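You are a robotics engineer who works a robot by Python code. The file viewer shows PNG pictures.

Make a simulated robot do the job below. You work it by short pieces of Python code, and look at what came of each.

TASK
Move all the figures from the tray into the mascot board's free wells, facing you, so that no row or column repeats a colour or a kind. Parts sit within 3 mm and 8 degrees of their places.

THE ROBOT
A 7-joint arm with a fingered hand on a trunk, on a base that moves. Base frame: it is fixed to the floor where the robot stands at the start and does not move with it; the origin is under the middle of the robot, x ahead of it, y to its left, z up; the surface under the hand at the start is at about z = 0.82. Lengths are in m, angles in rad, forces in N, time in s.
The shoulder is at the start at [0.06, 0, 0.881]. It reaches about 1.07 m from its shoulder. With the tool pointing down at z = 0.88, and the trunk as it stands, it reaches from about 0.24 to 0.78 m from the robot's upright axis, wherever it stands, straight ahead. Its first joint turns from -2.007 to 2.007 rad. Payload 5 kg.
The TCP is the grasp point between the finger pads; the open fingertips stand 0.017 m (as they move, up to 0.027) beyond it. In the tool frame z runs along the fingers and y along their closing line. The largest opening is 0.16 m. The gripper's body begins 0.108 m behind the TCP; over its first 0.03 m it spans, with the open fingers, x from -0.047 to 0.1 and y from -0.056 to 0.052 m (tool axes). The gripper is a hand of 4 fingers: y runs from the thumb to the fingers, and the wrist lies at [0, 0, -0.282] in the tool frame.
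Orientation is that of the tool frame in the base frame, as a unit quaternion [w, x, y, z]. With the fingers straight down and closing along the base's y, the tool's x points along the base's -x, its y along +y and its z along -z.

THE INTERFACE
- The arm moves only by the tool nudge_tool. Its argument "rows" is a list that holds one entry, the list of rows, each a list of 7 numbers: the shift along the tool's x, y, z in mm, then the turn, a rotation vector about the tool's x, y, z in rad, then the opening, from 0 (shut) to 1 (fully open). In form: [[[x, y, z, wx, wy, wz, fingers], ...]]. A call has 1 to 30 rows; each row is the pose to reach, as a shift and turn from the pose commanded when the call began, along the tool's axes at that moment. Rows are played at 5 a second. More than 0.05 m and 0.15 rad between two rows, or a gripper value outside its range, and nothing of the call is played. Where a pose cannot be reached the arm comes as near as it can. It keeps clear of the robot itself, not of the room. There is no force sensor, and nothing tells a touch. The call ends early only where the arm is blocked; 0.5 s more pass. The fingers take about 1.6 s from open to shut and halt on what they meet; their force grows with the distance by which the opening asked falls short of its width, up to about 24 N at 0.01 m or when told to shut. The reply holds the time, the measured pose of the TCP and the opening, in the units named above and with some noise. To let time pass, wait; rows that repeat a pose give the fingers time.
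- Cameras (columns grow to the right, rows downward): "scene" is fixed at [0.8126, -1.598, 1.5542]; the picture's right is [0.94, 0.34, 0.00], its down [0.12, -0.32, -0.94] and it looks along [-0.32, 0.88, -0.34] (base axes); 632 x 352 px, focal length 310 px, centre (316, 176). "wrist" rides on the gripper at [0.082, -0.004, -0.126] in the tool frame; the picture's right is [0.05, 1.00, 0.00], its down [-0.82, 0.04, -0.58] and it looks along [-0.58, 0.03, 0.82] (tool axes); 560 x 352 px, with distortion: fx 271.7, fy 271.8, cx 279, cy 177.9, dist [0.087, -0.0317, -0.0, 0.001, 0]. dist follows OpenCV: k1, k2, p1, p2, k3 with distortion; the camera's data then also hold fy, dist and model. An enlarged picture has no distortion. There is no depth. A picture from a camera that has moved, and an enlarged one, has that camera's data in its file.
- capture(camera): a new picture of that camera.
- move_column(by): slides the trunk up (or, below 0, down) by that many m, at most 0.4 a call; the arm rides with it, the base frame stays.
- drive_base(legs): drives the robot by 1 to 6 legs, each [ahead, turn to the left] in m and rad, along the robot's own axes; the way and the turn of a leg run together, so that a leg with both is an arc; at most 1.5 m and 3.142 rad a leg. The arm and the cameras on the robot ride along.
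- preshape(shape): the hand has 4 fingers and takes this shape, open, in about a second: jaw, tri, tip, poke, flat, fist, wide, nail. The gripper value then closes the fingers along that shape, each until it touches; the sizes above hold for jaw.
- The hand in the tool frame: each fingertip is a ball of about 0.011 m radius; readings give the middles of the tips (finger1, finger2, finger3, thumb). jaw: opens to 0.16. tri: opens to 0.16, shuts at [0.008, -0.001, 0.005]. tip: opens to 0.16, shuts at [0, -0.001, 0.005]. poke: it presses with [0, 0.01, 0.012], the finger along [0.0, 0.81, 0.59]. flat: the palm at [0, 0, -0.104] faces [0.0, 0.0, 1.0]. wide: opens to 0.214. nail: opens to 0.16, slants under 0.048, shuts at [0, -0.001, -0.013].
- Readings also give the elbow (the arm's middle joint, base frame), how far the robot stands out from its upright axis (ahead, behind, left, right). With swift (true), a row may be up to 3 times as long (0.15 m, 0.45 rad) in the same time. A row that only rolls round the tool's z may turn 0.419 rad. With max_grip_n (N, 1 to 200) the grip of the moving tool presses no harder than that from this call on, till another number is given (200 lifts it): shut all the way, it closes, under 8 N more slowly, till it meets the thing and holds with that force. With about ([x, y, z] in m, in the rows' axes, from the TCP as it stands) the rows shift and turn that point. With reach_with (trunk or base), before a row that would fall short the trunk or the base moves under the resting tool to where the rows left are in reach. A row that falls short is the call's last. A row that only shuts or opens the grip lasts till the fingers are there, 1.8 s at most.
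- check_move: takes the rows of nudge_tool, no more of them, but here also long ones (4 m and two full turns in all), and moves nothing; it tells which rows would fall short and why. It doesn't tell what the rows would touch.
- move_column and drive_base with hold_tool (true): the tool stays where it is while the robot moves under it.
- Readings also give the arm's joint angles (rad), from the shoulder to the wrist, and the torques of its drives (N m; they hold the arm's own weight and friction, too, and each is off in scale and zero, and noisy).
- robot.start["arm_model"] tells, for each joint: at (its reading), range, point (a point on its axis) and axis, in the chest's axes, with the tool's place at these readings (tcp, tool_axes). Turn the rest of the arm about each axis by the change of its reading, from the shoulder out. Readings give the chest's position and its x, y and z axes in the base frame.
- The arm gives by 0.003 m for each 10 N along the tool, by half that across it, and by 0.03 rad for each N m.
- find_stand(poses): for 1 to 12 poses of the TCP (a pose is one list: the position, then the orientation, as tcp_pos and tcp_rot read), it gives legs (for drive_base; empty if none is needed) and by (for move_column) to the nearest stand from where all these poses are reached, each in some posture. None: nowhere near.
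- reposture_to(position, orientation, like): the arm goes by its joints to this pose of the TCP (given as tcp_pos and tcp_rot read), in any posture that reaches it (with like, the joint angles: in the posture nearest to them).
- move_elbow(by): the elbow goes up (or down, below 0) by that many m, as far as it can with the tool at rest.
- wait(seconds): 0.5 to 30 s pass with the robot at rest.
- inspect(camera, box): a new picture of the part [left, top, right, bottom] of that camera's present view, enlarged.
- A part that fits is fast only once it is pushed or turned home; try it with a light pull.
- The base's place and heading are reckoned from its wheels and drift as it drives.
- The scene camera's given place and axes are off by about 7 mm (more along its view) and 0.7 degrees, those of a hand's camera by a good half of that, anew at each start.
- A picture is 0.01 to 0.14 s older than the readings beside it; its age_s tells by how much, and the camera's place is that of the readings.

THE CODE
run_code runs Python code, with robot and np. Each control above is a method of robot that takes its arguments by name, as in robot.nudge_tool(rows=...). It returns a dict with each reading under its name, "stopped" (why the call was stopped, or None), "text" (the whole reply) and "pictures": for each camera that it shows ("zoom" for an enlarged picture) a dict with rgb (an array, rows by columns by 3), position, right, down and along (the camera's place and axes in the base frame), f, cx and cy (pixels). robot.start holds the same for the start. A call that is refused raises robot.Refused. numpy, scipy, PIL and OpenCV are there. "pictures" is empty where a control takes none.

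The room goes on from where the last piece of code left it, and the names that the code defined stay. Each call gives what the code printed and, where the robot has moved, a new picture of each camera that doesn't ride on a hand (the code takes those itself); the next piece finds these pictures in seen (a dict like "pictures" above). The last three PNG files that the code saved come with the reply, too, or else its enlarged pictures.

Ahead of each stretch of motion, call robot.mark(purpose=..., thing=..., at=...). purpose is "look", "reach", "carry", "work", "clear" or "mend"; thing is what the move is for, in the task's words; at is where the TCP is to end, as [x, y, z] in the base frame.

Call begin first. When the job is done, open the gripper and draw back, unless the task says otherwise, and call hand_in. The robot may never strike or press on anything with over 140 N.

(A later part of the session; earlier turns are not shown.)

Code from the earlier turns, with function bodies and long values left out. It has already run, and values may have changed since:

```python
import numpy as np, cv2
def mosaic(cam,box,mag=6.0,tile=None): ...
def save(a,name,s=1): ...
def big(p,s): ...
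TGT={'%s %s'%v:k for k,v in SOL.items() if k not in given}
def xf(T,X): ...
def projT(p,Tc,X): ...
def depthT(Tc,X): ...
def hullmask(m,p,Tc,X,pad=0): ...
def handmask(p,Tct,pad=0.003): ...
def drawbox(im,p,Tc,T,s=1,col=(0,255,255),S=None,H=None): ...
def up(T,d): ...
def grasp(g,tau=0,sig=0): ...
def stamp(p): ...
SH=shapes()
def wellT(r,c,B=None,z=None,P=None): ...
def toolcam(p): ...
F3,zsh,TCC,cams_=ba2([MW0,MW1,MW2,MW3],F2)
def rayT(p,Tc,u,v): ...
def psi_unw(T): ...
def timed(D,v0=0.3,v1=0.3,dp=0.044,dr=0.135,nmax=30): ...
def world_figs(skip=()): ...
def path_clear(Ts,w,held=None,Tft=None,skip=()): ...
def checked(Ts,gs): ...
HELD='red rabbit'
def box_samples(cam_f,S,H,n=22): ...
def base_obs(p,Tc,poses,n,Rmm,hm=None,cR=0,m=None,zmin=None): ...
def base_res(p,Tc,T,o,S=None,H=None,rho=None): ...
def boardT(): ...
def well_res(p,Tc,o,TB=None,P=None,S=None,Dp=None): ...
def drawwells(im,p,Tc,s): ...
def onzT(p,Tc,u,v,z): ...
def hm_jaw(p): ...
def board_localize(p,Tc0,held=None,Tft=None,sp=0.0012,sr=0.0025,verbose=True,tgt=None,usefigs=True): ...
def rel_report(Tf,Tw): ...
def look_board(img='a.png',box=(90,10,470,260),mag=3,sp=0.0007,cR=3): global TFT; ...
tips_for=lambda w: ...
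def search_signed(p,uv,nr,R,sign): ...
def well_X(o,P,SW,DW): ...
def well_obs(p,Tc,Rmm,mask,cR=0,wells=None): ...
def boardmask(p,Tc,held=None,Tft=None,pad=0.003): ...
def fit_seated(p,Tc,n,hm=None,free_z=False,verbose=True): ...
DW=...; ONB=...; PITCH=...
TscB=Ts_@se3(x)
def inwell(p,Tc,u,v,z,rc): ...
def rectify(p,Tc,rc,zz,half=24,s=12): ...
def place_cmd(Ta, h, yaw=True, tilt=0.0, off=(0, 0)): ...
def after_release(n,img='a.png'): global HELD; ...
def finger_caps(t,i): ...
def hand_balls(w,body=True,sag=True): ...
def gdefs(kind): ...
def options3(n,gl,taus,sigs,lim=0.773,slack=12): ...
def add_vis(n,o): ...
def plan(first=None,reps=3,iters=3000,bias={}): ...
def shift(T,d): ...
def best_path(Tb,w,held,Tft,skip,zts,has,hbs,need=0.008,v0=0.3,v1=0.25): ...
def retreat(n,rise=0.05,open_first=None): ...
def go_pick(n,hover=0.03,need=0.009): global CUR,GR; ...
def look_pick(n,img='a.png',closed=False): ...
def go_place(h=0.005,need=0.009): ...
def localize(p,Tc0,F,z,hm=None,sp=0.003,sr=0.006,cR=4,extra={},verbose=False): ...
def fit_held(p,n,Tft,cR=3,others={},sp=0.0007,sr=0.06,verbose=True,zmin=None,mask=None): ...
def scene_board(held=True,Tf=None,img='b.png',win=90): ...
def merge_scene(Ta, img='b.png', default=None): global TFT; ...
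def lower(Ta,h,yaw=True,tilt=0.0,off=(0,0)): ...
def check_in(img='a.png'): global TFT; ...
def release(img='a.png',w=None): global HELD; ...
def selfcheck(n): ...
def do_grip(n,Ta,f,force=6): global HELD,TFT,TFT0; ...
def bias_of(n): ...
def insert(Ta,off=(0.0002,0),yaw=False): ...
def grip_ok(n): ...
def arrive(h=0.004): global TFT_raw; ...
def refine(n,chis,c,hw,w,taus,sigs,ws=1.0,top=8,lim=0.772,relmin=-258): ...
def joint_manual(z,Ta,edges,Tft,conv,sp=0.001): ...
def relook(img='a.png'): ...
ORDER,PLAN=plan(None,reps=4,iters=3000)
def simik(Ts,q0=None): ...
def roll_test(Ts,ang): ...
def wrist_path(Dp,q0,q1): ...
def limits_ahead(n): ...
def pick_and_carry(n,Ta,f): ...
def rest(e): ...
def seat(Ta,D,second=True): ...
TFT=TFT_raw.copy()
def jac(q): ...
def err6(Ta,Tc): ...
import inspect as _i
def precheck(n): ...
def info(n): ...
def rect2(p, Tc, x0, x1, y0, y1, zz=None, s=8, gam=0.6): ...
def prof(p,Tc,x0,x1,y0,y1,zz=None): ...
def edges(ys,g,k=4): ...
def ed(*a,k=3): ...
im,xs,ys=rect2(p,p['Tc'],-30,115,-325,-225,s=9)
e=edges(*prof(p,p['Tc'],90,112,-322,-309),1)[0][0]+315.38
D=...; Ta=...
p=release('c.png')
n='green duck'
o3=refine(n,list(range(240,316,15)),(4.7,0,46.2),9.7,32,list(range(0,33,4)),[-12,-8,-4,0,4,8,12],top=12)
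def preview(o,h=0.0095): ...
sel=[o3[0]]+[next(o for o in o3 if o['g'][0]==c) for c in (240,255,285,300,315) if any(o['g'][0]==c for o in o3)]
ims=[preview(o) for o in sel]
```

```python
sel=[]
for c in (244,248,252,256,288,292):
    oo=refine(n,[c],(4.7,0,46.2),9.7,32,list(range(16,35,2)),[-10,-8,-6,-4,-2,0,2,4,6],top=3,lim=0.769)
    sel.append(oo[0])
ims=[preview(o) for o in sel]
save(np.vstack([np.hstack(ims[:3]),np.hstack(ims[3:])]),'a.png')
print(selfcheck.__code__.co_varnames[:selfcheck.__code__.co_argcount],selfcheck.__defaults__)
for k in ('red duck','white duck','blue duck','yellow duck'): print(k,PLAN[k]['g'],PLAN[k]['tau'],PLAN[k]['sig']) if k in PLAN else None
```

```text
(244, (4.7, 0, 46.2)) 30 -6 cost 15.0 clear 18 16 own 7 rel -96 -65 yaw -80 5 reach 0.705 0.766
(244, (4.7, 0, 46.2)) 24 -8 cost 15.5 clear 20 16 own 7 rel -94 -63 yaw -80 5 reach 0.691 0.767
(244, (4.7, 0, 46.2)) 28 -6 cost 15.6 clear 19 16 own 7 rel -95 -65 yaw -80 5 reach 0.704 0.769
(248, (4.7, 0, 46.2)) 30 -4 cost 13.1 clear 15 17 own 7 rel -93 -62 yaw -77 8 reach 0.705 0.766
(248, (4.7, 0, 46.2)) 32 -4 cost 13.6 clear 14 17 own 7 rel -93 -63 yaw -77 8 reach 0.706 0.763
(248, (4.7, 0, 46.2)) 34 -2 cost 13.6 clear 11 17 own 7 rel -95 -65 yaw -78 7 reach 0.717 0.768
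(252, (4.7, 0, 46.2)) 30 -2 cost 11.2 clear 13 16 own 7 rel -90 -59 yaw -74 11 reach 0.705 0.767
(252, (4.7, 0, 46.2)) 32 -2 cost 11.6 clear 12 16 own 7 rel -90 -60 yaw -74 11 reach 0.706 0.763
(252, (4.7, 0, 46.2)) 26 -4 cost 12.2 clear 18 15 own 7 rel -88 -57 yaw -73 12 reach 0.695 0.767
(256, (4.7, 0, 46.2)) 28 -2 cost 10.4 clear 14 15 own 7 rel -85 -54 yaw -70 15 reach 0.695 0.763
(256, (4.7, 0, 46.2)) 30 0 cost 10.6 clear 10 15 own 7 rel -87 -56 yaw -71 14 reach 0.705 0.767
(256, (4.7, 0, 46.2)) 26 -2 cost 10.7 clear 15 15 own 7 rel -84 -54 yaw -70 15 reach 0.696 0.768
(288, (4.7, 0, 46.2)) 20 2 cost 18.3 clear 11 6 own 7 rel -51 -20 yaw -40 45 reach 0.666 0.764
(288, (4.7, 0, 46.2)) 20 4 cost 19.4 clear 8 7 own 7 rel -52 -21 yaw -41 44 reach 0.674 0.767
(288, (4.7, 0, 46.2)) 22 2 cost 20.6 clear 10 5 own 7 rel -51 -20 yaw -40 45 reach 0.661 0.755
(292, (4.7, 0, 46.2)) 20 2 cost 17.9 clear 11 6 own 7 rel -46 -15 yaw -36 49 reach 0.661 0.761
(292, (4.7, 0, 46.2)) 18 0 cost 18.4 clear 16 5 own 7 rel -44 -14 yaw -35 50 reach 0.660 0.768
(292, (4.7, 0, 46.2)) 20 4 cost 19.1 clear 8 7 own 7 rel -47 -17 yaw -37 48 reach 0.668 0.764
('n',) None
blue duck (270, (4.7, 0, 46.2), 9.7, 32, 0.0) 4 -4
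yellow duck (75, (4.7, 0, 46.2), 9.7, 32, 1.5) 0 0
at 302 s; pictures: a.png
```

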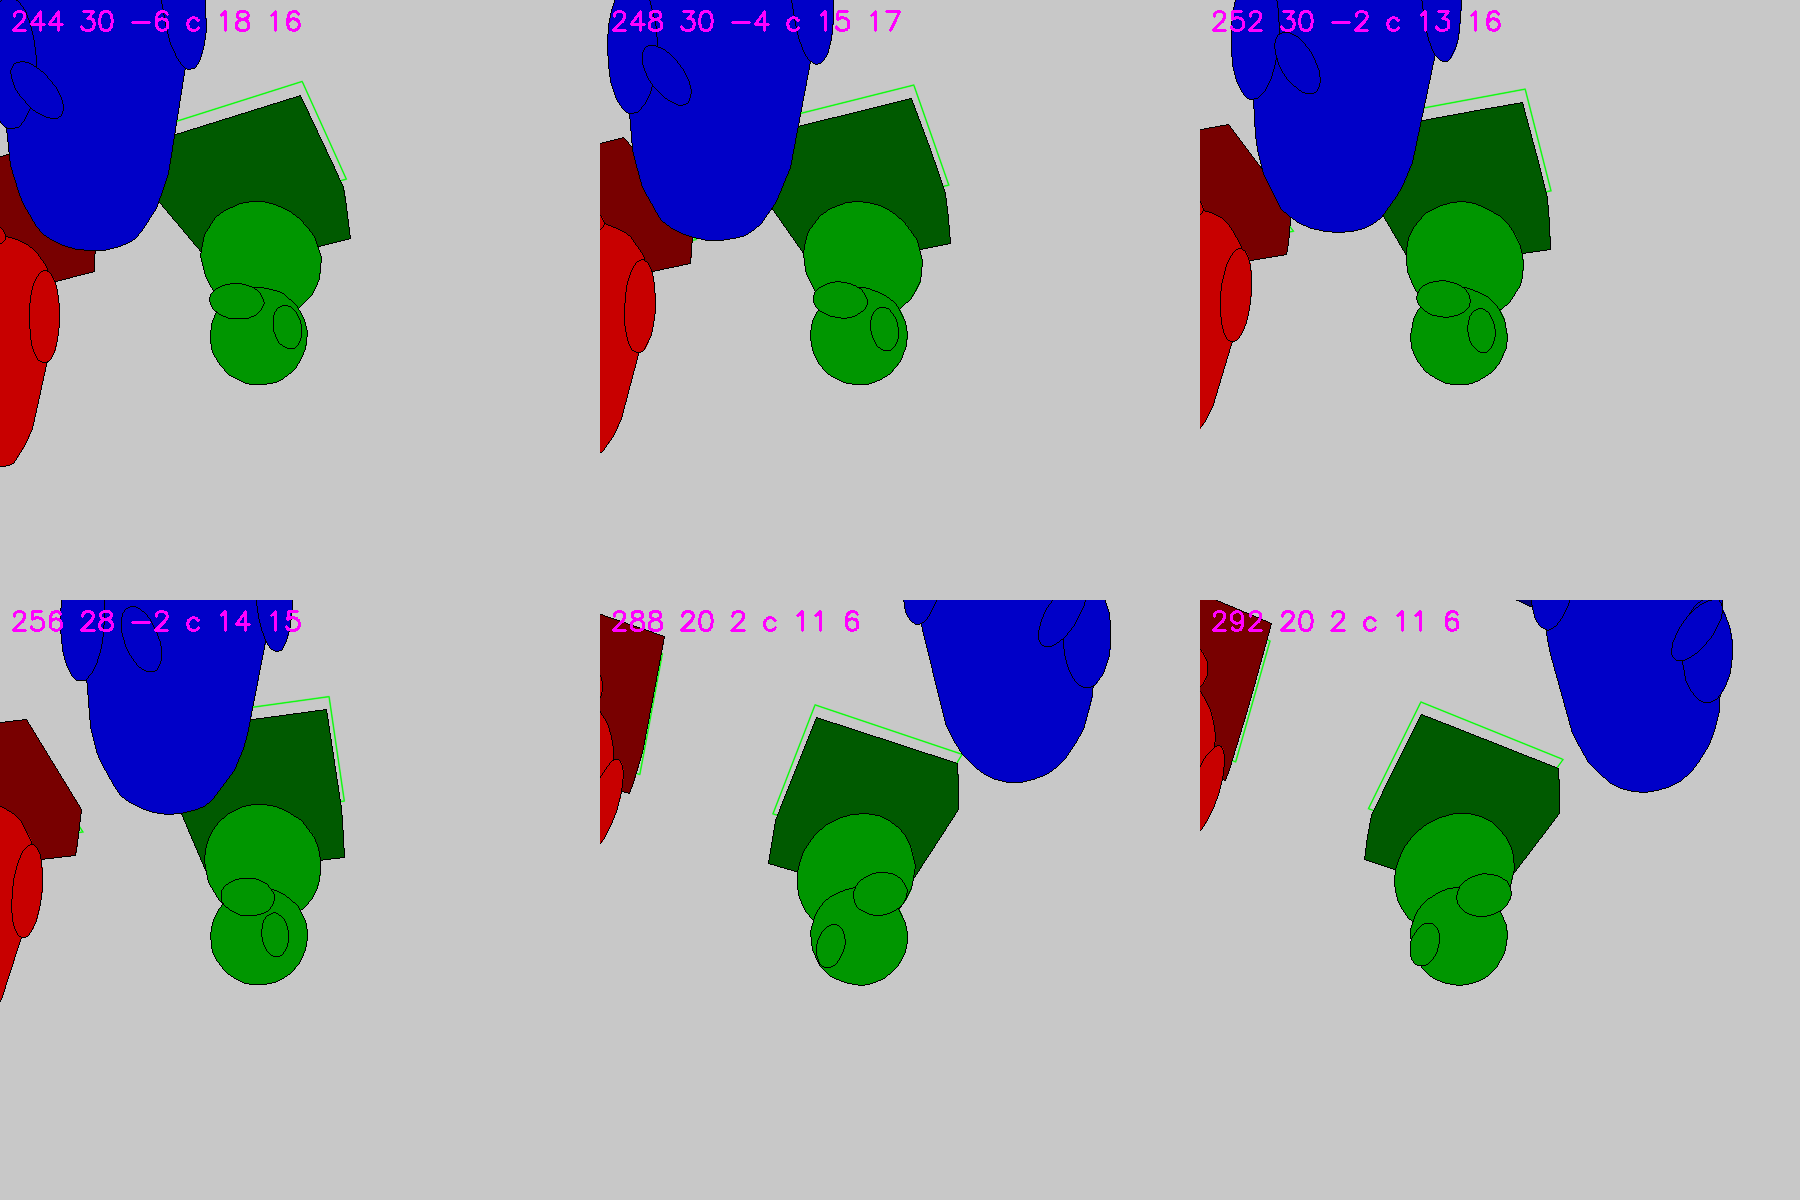

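```python
oo=refine(n,[248],(4.7,0,46.2),9.7,32,[24,26,28],[-8,-6,-4],top=9,lim=0.772)
PLAN[n]=[o for o in oo if o['tau']==26 and o['sig']==-6][0]
print(info(n));selfcheck(n)
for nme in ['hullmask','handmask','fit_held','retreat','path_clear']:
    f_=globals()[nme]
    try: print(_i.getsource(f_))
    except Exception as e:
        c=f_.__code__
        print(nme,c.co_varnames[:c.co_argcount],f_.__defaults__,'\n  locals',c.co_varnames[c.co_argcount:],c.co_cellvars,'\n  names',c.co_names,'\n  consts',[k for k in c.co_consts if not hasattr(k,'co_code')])
C,R=hand_balls(0.032);i=np.argsort(-C[:,0])[:8];print(np.round(np.c_[C[i],R[i]],3))
m=handmask(p,TCC,0.002);print(m.dtype,m.shape,m.max())
```

```text
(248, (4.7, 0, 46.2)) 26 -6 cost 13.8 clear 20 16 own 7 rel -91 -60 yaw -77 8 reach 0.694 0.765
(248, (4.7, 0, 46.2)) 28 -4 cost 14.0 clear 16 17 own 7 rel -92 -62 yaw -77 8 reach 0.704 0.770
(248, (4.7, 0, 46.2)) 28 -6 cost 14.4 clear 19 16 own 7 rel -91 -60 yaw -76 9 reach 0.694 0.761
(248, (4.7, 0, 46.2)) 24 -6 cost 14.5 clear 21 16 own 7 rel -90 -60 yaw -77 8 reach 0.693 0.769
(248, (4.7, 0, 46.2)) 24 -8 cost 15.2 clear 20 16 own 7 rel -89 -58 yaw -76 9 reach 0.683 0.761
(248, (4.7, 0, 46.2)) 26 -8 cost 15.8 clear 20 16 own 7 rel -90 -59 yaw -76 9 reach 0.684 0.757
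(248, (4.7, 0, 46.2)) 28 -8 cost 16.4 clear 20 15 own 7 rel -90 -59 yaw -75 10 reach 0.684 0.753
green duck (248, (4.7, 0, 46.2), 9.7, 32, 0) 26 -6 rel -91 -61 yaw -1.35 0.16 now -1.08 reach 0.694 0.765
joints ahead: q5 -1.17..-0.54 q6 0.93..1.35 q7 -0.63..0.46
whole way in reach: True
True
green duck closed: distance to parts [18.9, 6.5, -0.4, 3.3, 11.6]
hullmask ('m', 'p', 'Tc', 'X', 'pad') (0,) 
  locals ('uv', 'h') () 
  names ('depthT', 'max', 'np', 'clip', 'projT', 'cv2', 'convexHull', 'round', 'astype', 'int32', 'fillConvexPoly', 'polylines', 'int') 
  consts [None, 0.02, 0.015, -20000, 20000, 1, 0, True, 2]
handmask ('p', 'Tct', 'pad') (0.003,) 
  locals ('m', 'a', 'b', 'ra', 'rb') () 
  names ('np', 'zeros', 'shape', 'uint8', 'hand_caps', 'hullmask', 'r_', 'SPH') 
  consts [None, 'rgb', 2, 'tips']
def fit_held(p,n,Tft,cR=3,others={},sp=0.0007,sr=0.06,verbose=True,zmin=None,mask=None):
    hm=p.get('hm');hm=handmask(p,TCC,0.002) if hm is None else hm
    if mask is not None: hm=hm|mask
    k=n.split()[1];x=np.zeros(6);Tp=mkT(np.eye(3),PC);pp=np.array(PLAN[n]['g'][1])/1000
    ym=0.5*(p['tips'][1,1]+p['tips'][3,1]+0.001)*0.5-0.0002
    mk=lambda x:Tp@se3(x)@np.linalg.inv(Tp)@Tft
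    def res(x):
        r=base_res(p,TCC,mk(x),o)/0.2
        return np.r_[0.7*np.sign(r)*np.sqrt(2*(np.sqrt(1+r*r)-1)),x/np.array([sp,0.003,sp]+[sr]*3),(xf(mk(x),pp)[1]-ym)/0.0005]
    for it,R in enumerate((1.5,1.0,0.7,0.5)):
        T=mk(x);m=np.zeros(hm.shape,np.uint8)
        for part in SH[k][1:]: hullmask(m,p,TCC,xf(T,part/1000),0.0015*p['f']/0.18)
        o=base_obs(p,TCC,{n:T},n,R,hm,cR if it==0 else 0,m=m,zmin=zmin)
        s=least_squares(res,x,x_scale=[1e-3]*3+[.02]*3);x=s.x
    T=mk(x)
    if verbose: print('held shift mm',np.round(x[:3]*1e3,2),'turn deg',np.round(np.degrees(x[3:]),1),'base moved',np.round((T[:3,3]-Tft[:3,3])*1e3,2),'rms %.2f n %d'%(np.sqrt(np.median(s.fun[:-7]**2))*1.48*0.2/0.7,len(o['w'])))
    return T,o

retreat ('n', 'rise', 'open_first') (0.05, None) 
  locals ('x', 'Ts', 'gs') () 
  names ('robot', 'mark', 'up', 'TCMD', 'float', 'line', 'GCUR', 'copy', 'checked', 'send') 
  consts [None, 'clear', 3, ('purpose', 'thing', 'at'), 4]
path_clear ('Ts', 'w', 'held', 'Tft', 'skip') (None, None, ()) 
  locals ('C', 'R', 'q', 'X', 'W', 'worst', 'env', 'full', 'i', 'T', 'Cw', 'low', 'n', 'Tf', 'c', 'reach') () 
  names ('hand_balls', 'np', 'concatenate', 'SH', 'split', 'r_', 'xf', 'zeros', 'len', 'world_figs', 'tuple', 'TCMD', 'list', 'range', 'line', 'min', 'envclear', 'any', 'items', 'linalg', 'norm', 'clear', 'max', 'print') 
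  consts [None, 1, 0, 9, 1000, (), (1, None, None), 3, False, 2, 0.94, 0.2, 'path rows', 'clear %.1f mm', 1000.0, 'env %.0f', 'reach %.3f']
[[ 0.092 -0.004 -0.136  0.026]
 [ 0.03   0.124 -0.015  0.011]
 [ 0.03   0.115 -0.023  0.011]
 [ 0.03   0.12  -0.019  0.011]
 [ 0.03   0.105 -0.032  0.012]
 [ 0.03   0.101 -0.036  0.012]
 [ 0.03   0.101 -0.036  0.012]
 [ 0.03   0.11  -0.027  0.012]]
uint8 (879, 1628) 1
at 302 s; pictures: scene
```

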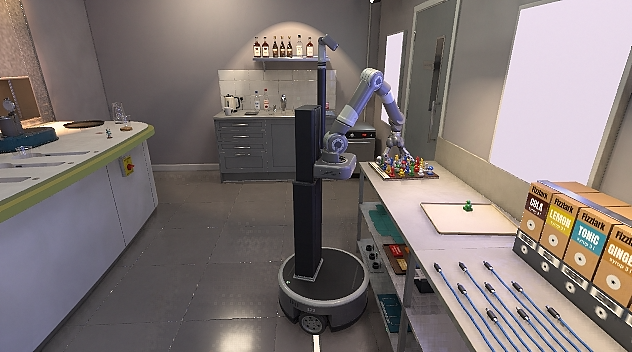

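```python
go_pick(n)
p,Ta,f=look_pick(n)
```

```text
path rows 17 clear 23.7 mm ('red robot', 0) env 50 reach 0.695
t 306.2 rows 17 err mm [-1.6 -0.4  2.2] mrad [1. 3. 4.] w 0.0311 q [-0.122, 0.948, 0.047, 1.178, -0.92, 1.197, 0.028] stop None
loc 1 [ 2.1 -0.7 -1.3  1.1  2.1  0.7] rms 0.15
fig vs map [-0.12 -0.11 -0.99] rms 0.21 n 112 actual-cmd [-0.4  0.9  1.7] [-2.  1.  5.]
at 306 s; pictures: scene, a.png
```

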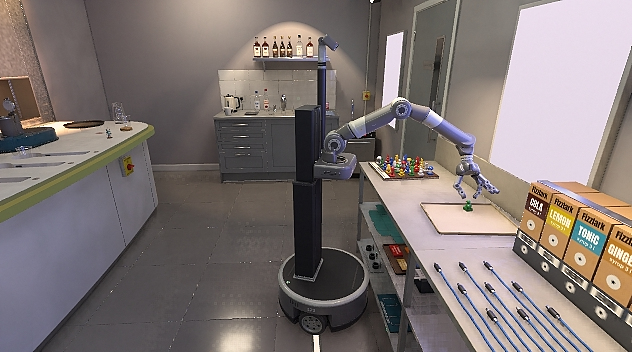

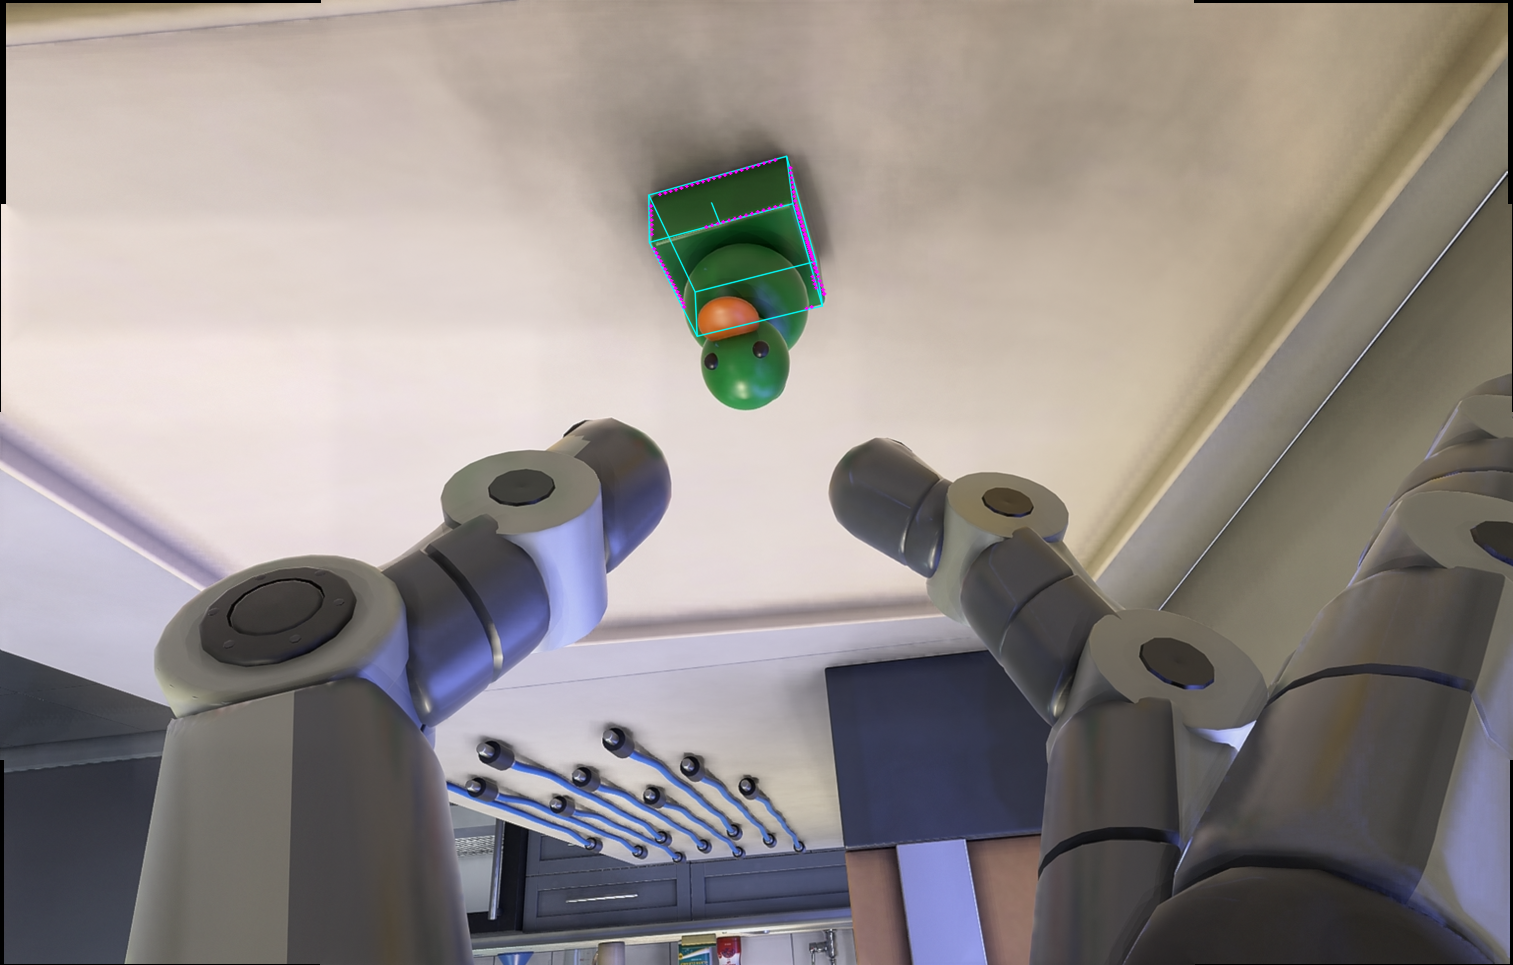

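```python
p=do_grip(n,Ta,f);print(grip_ok(n))
```

```text
t 308.3 rows 5 err mm [-0.7  1.3  1. ] mrad [-0.  4.  7.] w 0.016 q [-0.127, 1.002, 0.04, 1.162, -0.915, 1.164, 0.073] stop None
tips [[0.03, 0.1201, -0.0105], [0.0, 0.0172, 0.0061], [-0.03, 0.116, -0.0069], [-0.0001, -0.0207, 0.0034]]
fig vs map [0.04 0.01 1.1 ] rms 0.12 n 107 actual-cmd [0.5 0.2 1.4] [-1.  2.  5.]
pinch point in tool [ 0.62 -1.1   4.07]
held shift mm [-0.08 -0.39 -0.53] turn deg [-0.6  0.5  0.3] base moved [ 0.32  0.13 -0.66] rms 0.04 n 97
grip: off [ 0.5 -1.  -1.3] turned 2.1 width 0.016
True
at 308 s; pictures: scene, b.png
```

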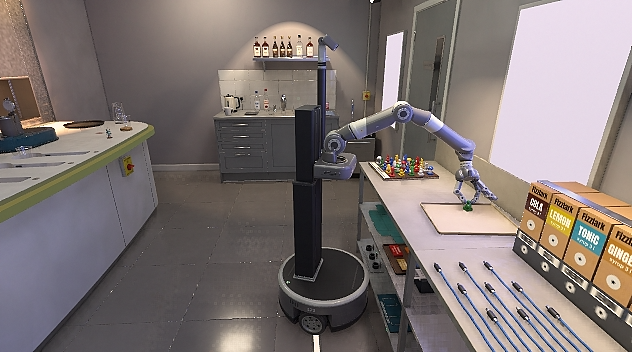

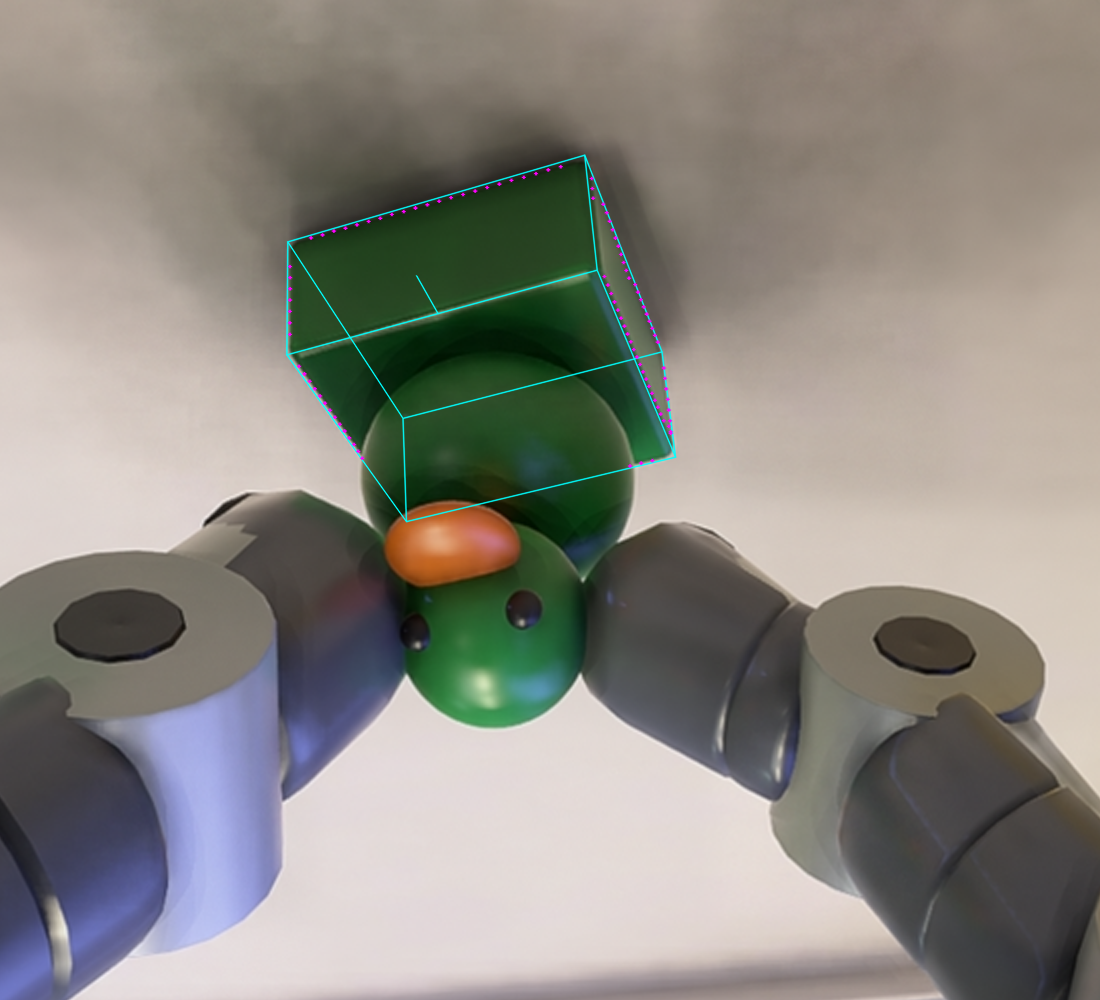

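```python
_fit_held=fit_held
def fit_held(p,n,Tft,*a,**kw):
    if kw.get('mask') is None:
        m=np.zeros(p['rgb'].shape[:2],np.uint8);Tc=toolcam(p)@TCC
        for part in SH['penguin']: hullmask(m,p,Tc,xf(ONB['blue penguin'],part/1000),0.004*p['f']/0.12)
        kw['mask']=m
    return _fit_held(p,n,Tft,*a,**kw)
p,Ta,D=arrive(0.005)
```

```text
path rows 25 clear 16.1 mm ('yellow rabbit', 19) env 49 reach 0.773
t 313.8 rows 25 err mm [-2.9 -1.   2. ] mrad [2. 1. 5.] w 0.0158 q [-1.021, 1.274, 0.351, 0.602, -1.159, 1.281, -0.543] stop None
tips [[0.0307, 0.1061, 0.0001], [0.0, 0.0172, 0.0061], [-0.0298, 0.1033, 0.0013], [-0.0001, -0.0207, 0.0034]]
held shift mm [ 0.    0.45 -0.84] turn deg [-0.1  1.1  0.1] base moved [ 0.83  0.54 -1.18] rms 0.03 n 87
board loc [ 0.8  2.8 -0.8 -1.  -1.2  2.3] pts 63 wells 5 figs 7 rms 0.03 target pts 35 res 0.04
actual-cmd [-1.31 -0.2   4.29] [ 5. -3.  3.]
base vs well: xy [ 2.26 -0.99] above floor 13.8 tilt [-0.7 -0.7] yaw 0.2 play left -1.58
numpy/_core/fromnumeric.py:3860: RuntimeWarning: Mean of empty slice.
  return _methods._mean(a, axis=axis, dtype=dtype,
numpy/_core/_methods.py:144: RuntimeWarning: invalid value encountered in scalar divide
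  ret = ret.dtype.type(ret / rcount)
scene wells rms nan n 0
scene: base hidden, used 0.10
base vs well: xy [ 2.19 -0.97] above floor 13.7 tilt [-0.7 -0.7] yaw 0.2 play left -1.51
at 314 s; pictures: scene, a.png, b.png
```

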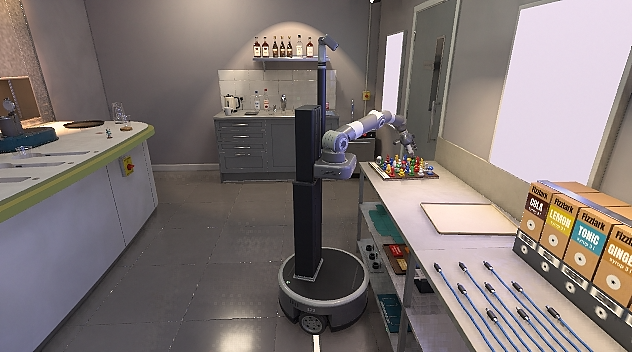

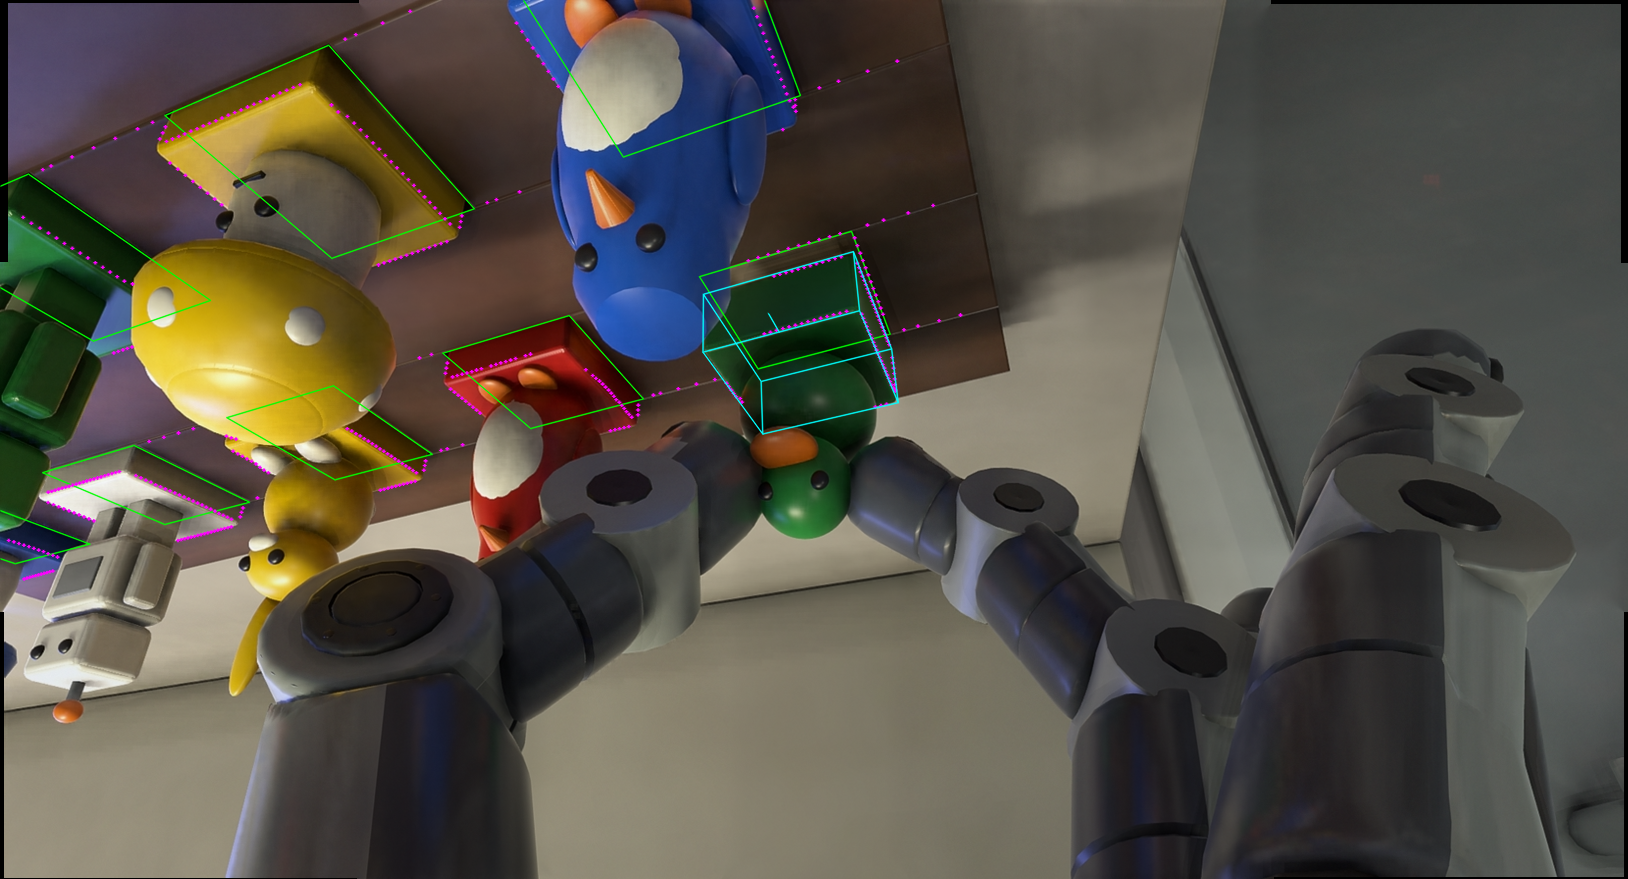

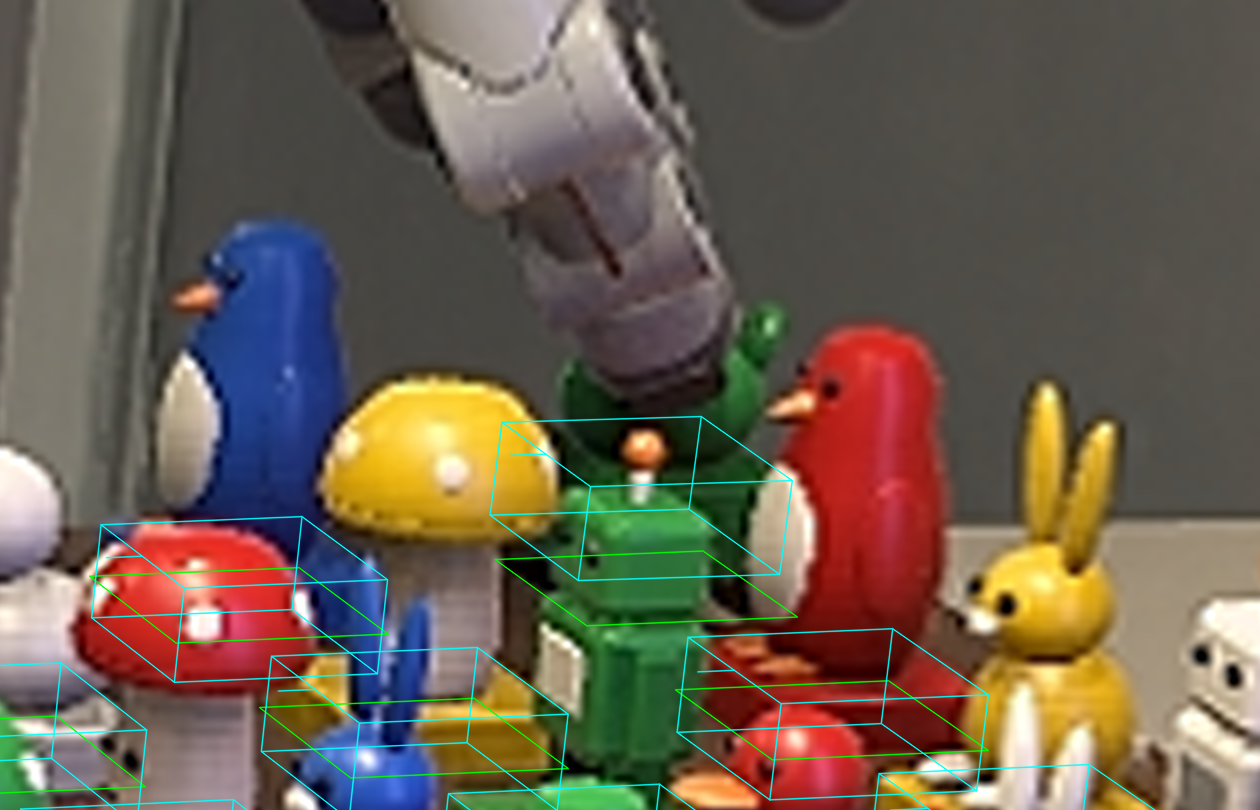

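```python
def scene_view(Tf,name,half=(14,10),s=None):
    ps=stamp(mosaic('scene',(355,136,460,195),mag=6)) if False else None
    return ps
c=f_=None
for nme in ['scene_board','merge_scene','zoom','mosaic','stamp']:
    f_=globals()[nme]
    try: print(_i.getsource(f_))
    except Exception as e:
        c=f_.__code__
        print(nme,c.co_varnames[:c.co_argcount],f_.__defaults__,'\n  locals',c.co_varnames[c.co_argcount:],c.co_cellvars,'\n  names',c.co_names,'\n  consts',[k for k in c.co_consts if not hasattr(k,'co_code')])
print(TscB)
```

```text
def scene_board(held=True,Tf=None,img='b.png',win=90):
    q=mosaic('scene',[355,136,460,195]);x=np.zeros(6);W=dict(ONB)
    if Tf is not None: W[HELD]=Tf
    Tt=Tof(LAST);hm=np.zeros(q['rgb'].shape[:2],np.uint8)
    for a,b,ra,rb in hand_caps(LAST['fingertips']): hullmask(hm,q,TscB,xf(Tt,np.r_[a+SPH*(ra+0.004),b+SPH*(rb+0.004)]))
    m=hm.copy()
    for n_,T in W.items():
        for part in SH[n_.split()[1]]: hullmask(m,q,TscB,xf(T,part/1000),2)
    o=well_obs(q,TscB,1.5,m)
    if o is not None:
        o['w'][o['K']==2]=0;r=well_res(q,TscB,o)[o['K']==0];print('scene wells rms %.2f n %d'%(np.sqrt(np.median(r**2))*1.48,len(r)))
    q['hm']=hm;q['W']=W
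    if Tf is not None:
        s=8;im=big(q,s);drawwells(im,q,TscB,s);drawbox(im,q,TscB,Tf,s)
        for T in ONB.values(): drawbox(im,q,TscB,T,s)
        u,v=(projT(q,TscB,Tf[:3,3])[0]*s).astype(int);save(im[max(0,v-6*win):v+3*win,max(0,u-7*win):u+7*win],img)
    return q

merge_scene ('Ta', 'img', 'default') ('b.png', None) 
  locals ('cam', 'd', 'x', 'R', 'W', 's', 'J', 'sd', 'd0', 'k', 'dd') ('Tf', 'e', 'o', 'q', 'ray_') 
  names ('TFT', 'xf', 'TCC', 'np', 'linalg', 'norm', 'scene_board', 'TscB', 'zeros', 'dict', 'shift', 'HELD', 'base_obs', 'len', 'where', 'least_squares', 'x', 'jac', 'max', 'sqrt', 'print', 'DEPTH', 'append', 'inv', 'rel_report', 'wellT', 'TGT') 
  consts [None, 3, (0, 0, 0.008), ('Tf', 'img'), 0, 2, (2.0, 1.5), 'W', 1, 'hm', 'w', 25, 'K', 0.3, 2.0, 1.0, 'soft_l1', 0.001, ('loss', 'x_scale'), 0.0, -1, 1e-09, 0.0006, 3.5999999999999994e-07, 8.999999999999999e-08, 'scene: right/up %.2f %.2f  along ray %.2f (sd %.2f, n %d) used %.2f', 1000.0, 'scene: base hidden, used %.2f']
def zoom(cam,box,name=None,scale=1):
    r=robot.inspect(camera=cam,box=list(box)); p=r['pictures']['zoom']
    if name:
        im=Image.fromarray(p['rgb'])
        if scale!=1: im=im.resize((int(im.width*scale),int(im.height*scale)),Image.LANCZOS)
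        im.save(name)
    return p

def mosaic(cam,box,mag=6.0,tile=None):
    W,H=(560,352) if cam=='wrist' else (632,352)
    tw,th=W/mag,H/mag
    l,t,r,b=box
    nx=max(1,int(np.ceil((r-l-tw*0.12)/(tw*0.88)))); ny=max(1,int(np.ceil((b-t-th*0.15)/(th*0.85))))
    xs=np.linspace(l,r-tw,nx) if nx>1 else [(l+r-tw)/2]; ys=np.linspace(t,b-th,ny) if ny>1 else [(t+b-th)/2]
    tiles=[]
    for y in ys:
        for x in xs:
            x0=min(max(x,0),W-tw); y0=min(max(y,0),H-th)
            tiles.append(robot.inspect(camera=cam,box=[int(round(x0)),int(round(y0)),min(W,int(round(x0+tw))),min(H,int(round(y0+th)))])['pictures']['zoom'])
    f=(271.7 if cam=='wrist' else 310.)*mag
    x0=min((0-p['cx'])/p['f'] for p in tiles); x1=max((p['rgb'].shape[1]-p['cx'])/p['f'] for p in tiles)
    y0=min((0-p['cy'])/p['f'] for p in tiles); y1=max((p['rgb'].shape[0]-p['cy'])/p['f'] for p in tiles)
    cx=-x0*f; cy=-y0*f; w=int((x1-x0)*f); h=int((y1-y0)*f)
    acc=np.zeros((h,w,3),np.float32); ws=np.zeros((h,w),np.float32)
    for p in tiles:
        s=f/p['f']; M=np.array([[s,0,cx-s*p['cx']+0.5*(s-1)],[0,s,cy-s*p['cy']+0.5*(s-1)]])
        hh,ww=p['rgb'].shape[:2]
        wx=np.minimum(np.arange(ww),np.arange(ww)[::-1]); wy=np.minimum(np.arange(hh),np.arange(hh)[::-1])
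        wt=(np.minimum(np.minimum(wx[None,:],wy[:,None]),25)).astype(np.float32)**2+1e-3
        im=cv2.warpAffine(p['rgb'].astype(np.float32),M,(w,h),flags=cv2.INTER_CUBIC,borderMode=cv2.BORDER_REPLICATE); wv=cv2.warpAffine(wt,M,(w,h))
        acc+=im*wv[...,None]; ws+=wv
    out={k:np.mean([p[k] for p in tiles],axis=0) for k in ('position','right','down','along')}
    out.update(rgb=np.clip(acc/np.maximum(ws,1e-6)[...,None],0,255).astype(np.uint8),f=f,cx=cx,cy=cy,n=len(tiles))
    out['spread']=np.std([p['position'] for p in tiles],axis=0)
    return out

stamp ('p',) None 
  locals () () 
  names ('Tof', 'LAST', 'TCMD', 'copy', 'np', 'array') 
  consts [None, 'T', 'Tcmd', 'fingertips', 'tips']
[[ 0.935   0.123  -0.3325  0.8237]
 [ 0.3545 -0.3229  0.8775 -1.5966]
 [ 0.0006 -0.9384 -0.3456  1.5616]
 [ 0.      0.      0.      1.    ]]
at 314 s; pictures: none, as the robot has not moved
```

```python
q=mosaic('scene',[365,145,435,185])
def sag(q,Tc,T,x0=-30,x1=30,z0=0,z1=60,s=9,gam=0.55):
    Z,X=np.meshgrid(np.arange(z1*s,z0*s,-1)/s-0.5/s,np.arange(x1*s,x0*s,-1)/s-0.5/s,indexing='ij')
    uv=projT(q,Tc,xf(T,np.c_[X.ravel(),np.zeros(X.size),Z.ravel()]/1000)).astype(np.float32).reshape(X.shape+(2,))
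    im=cv2.remap(q['rgb'],uv[...,0],uv[...,1],cv2.INTER_CUBIC);im=np.clip((im/255.)**gam*255,0,255).astype(np.uint8)
    for x in range(x0,x1,5):
        for z in range(z0,z1,5): cv2.circle(im,(int((x1-x)*s),int((z1-z)*s)),1,(255,0,255),-1)
    return im
ims=[sag(q,TscB,T) for T in (Ta@TFT,ONB['yellow duck'],ONB['white duck'],ONB['blue duck'],ONB['red duck'])]
ims.append(ims[0]*0)
save(np.vstack([np.hstack(ims[:3]),np.hstack(ims[3:])]),'a.png')
im=big(p,3);im=np.clip((im/255.)**0.6*255,0,255).astype(np.uint8);save(im[600:1400,1950:2900],'b.png')
drawwells(im,p,p['Tc'],3);drawbox(im,p,TCC,TFT,3);save(im[600:1400,1950:2900],'c.png')
```

```text
at 314 s; pictures: a.png, b.png, c.png
```

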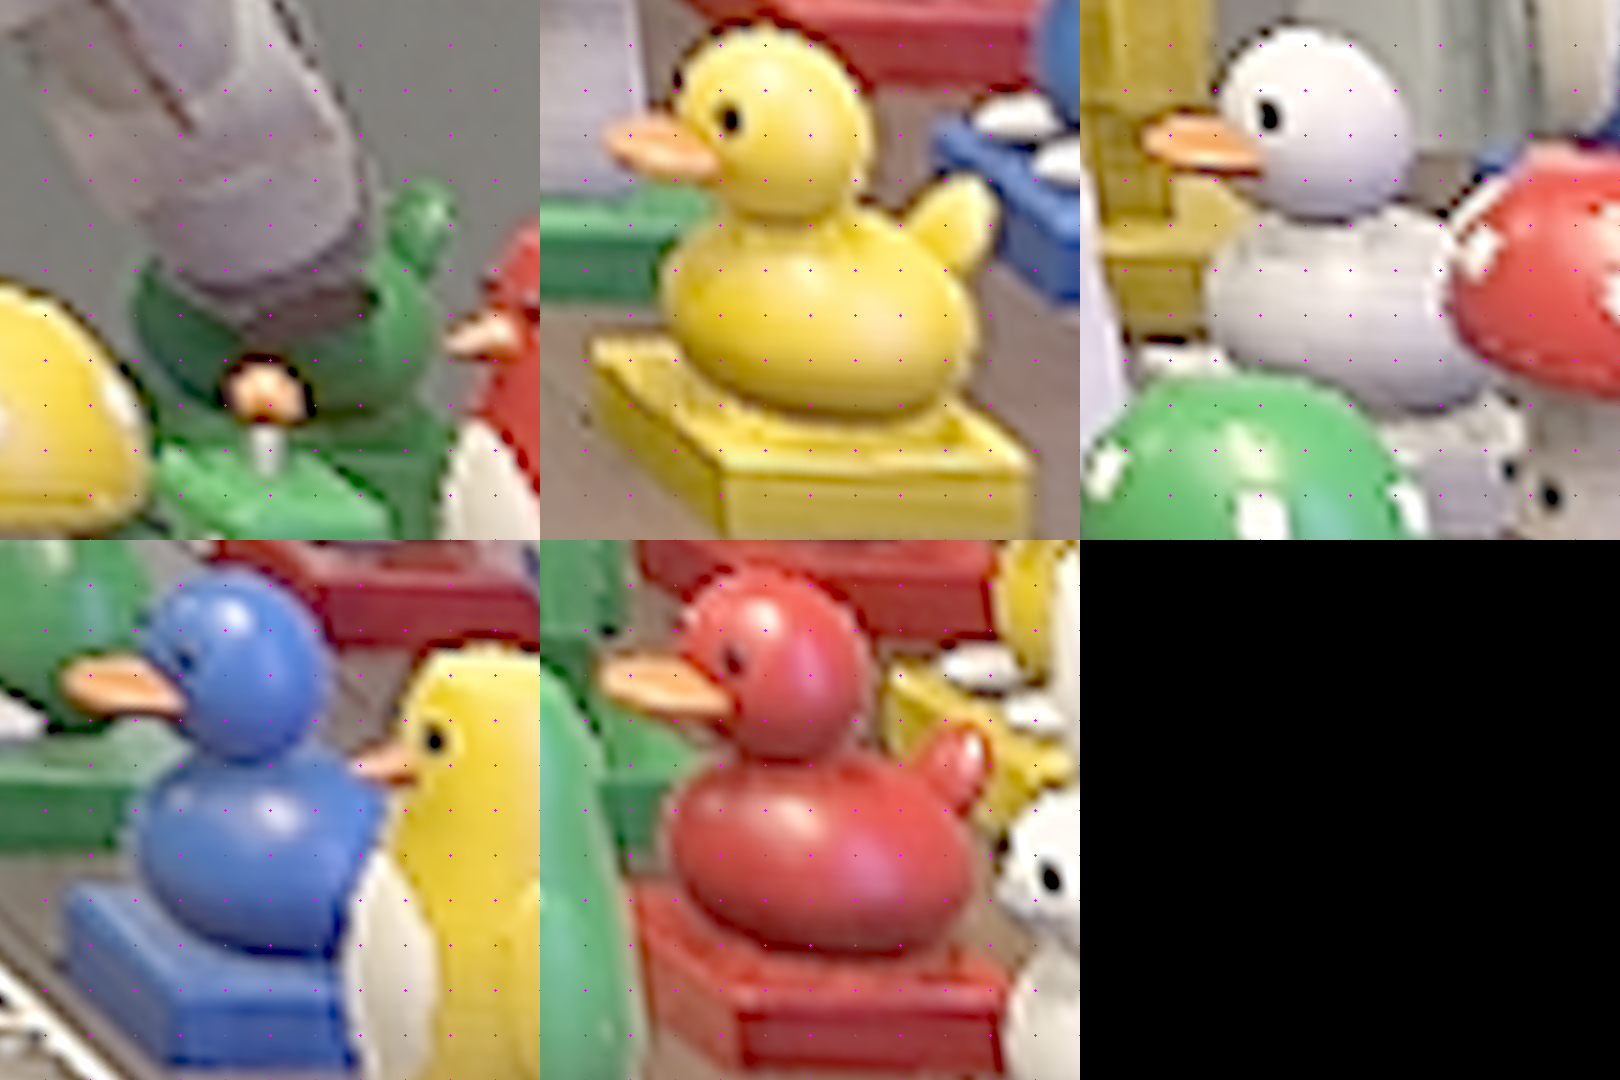

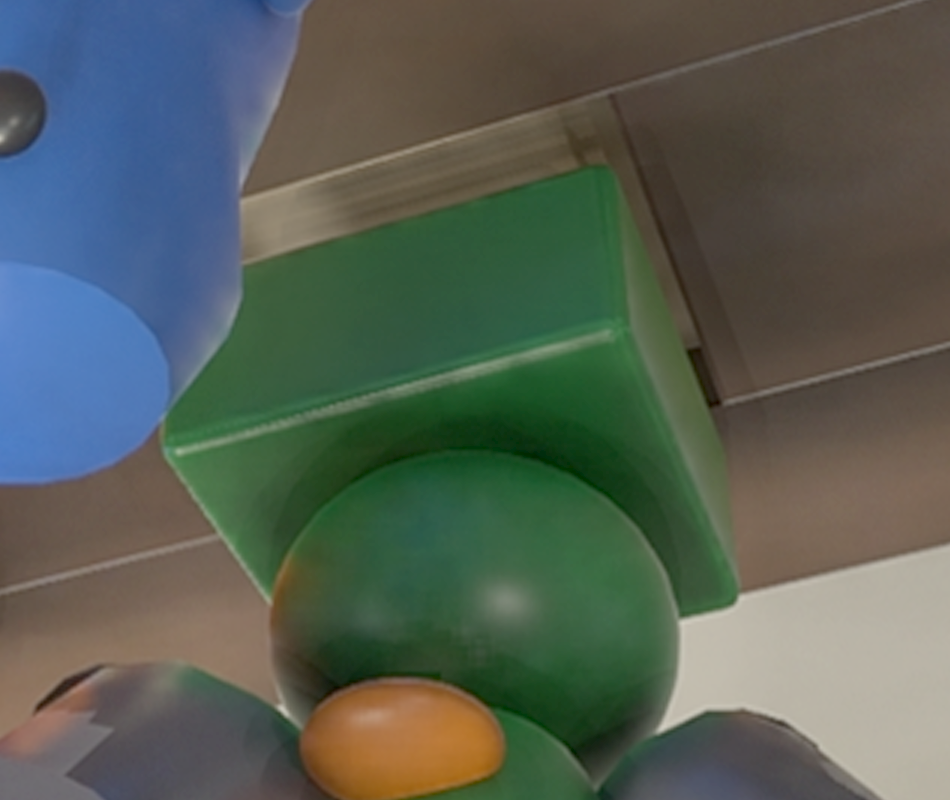

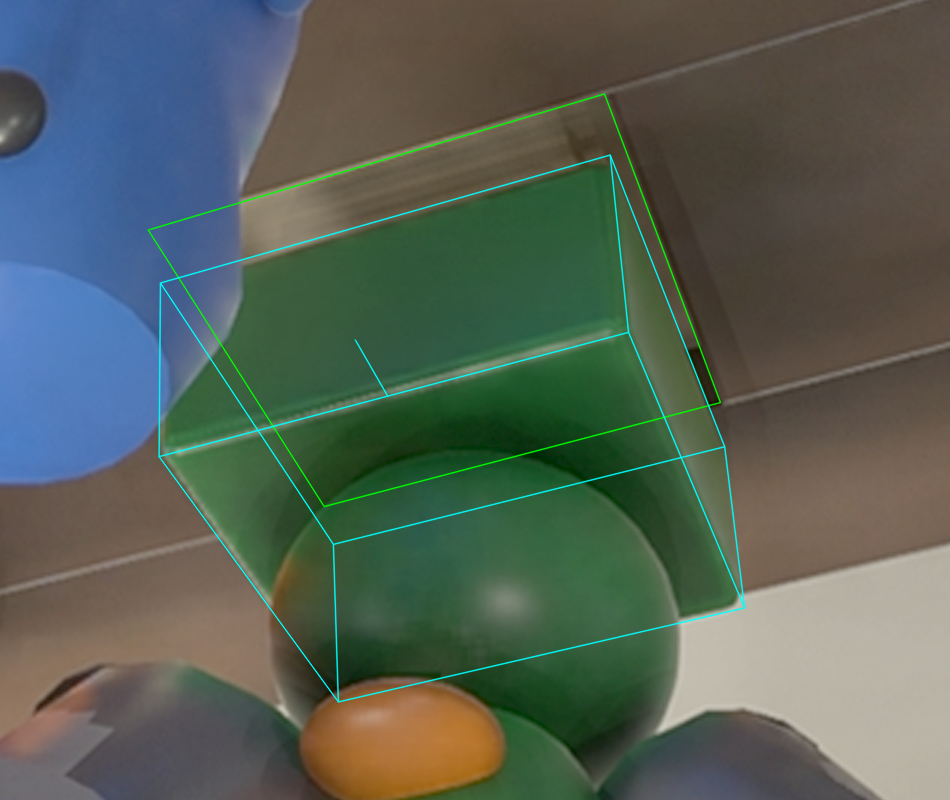

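```python
ray_=xf(TFT,[0,0,0.008])-TCC[:3,3];ray_/=np.linalg.norm(ray_);TFT=TFT.copy();TFT[:3,3]+=0.0004*ray_
D=rel_report(Ta@TFT,wellT(*TGT[HELD]))
lower(Ta,DW+0.0018,yaw=False,off=rest(D[:2,3]))
p,Ta,D=relook('c.png')
q=mosaic('scene',[365,145,435,185]);save(np.hstack([sag(q,TscB,T) for T in (Ta@TFT,ONB['yellow duck'],ONB['red duck'])]),'a.png')
ed(222,250,38,50)
```

```text
base vs well: xy [ 1.89 -0.88] above floor 13.5 tilt [-0.7 -0.7] yaw 0.2 play left -1.21
t 314.8 rows 3 err mm [-3.1  0.7  0.6] mrad [4. 3. 5.] w 0.0146 q [-1.023, 1.288, 0.349, 0.586, -1.157, 1.279, -0.546] stop None
board loc [ 0.1  1.9 -0.7 -0.3 -0.7 -0. ] pts 51 wells 5 figs 7 rms 0.03 target pts 22 res 0.04
actual-cmd [-1.21  0.18  3.92]
pinch check: moved [ 0.03 -0.27  0.19]
base vs well: xy [ 0.38 -0.58] above floor 8.2 tilt [-0.7 -0.8] yaw 0.2 play left 0.09
(222, 250, 38, 50) [(44.85, -0.8), (44.15, -6.0), (43.65, 2.9)]
at 315 s; pictures: scene, c.png, a.png
```

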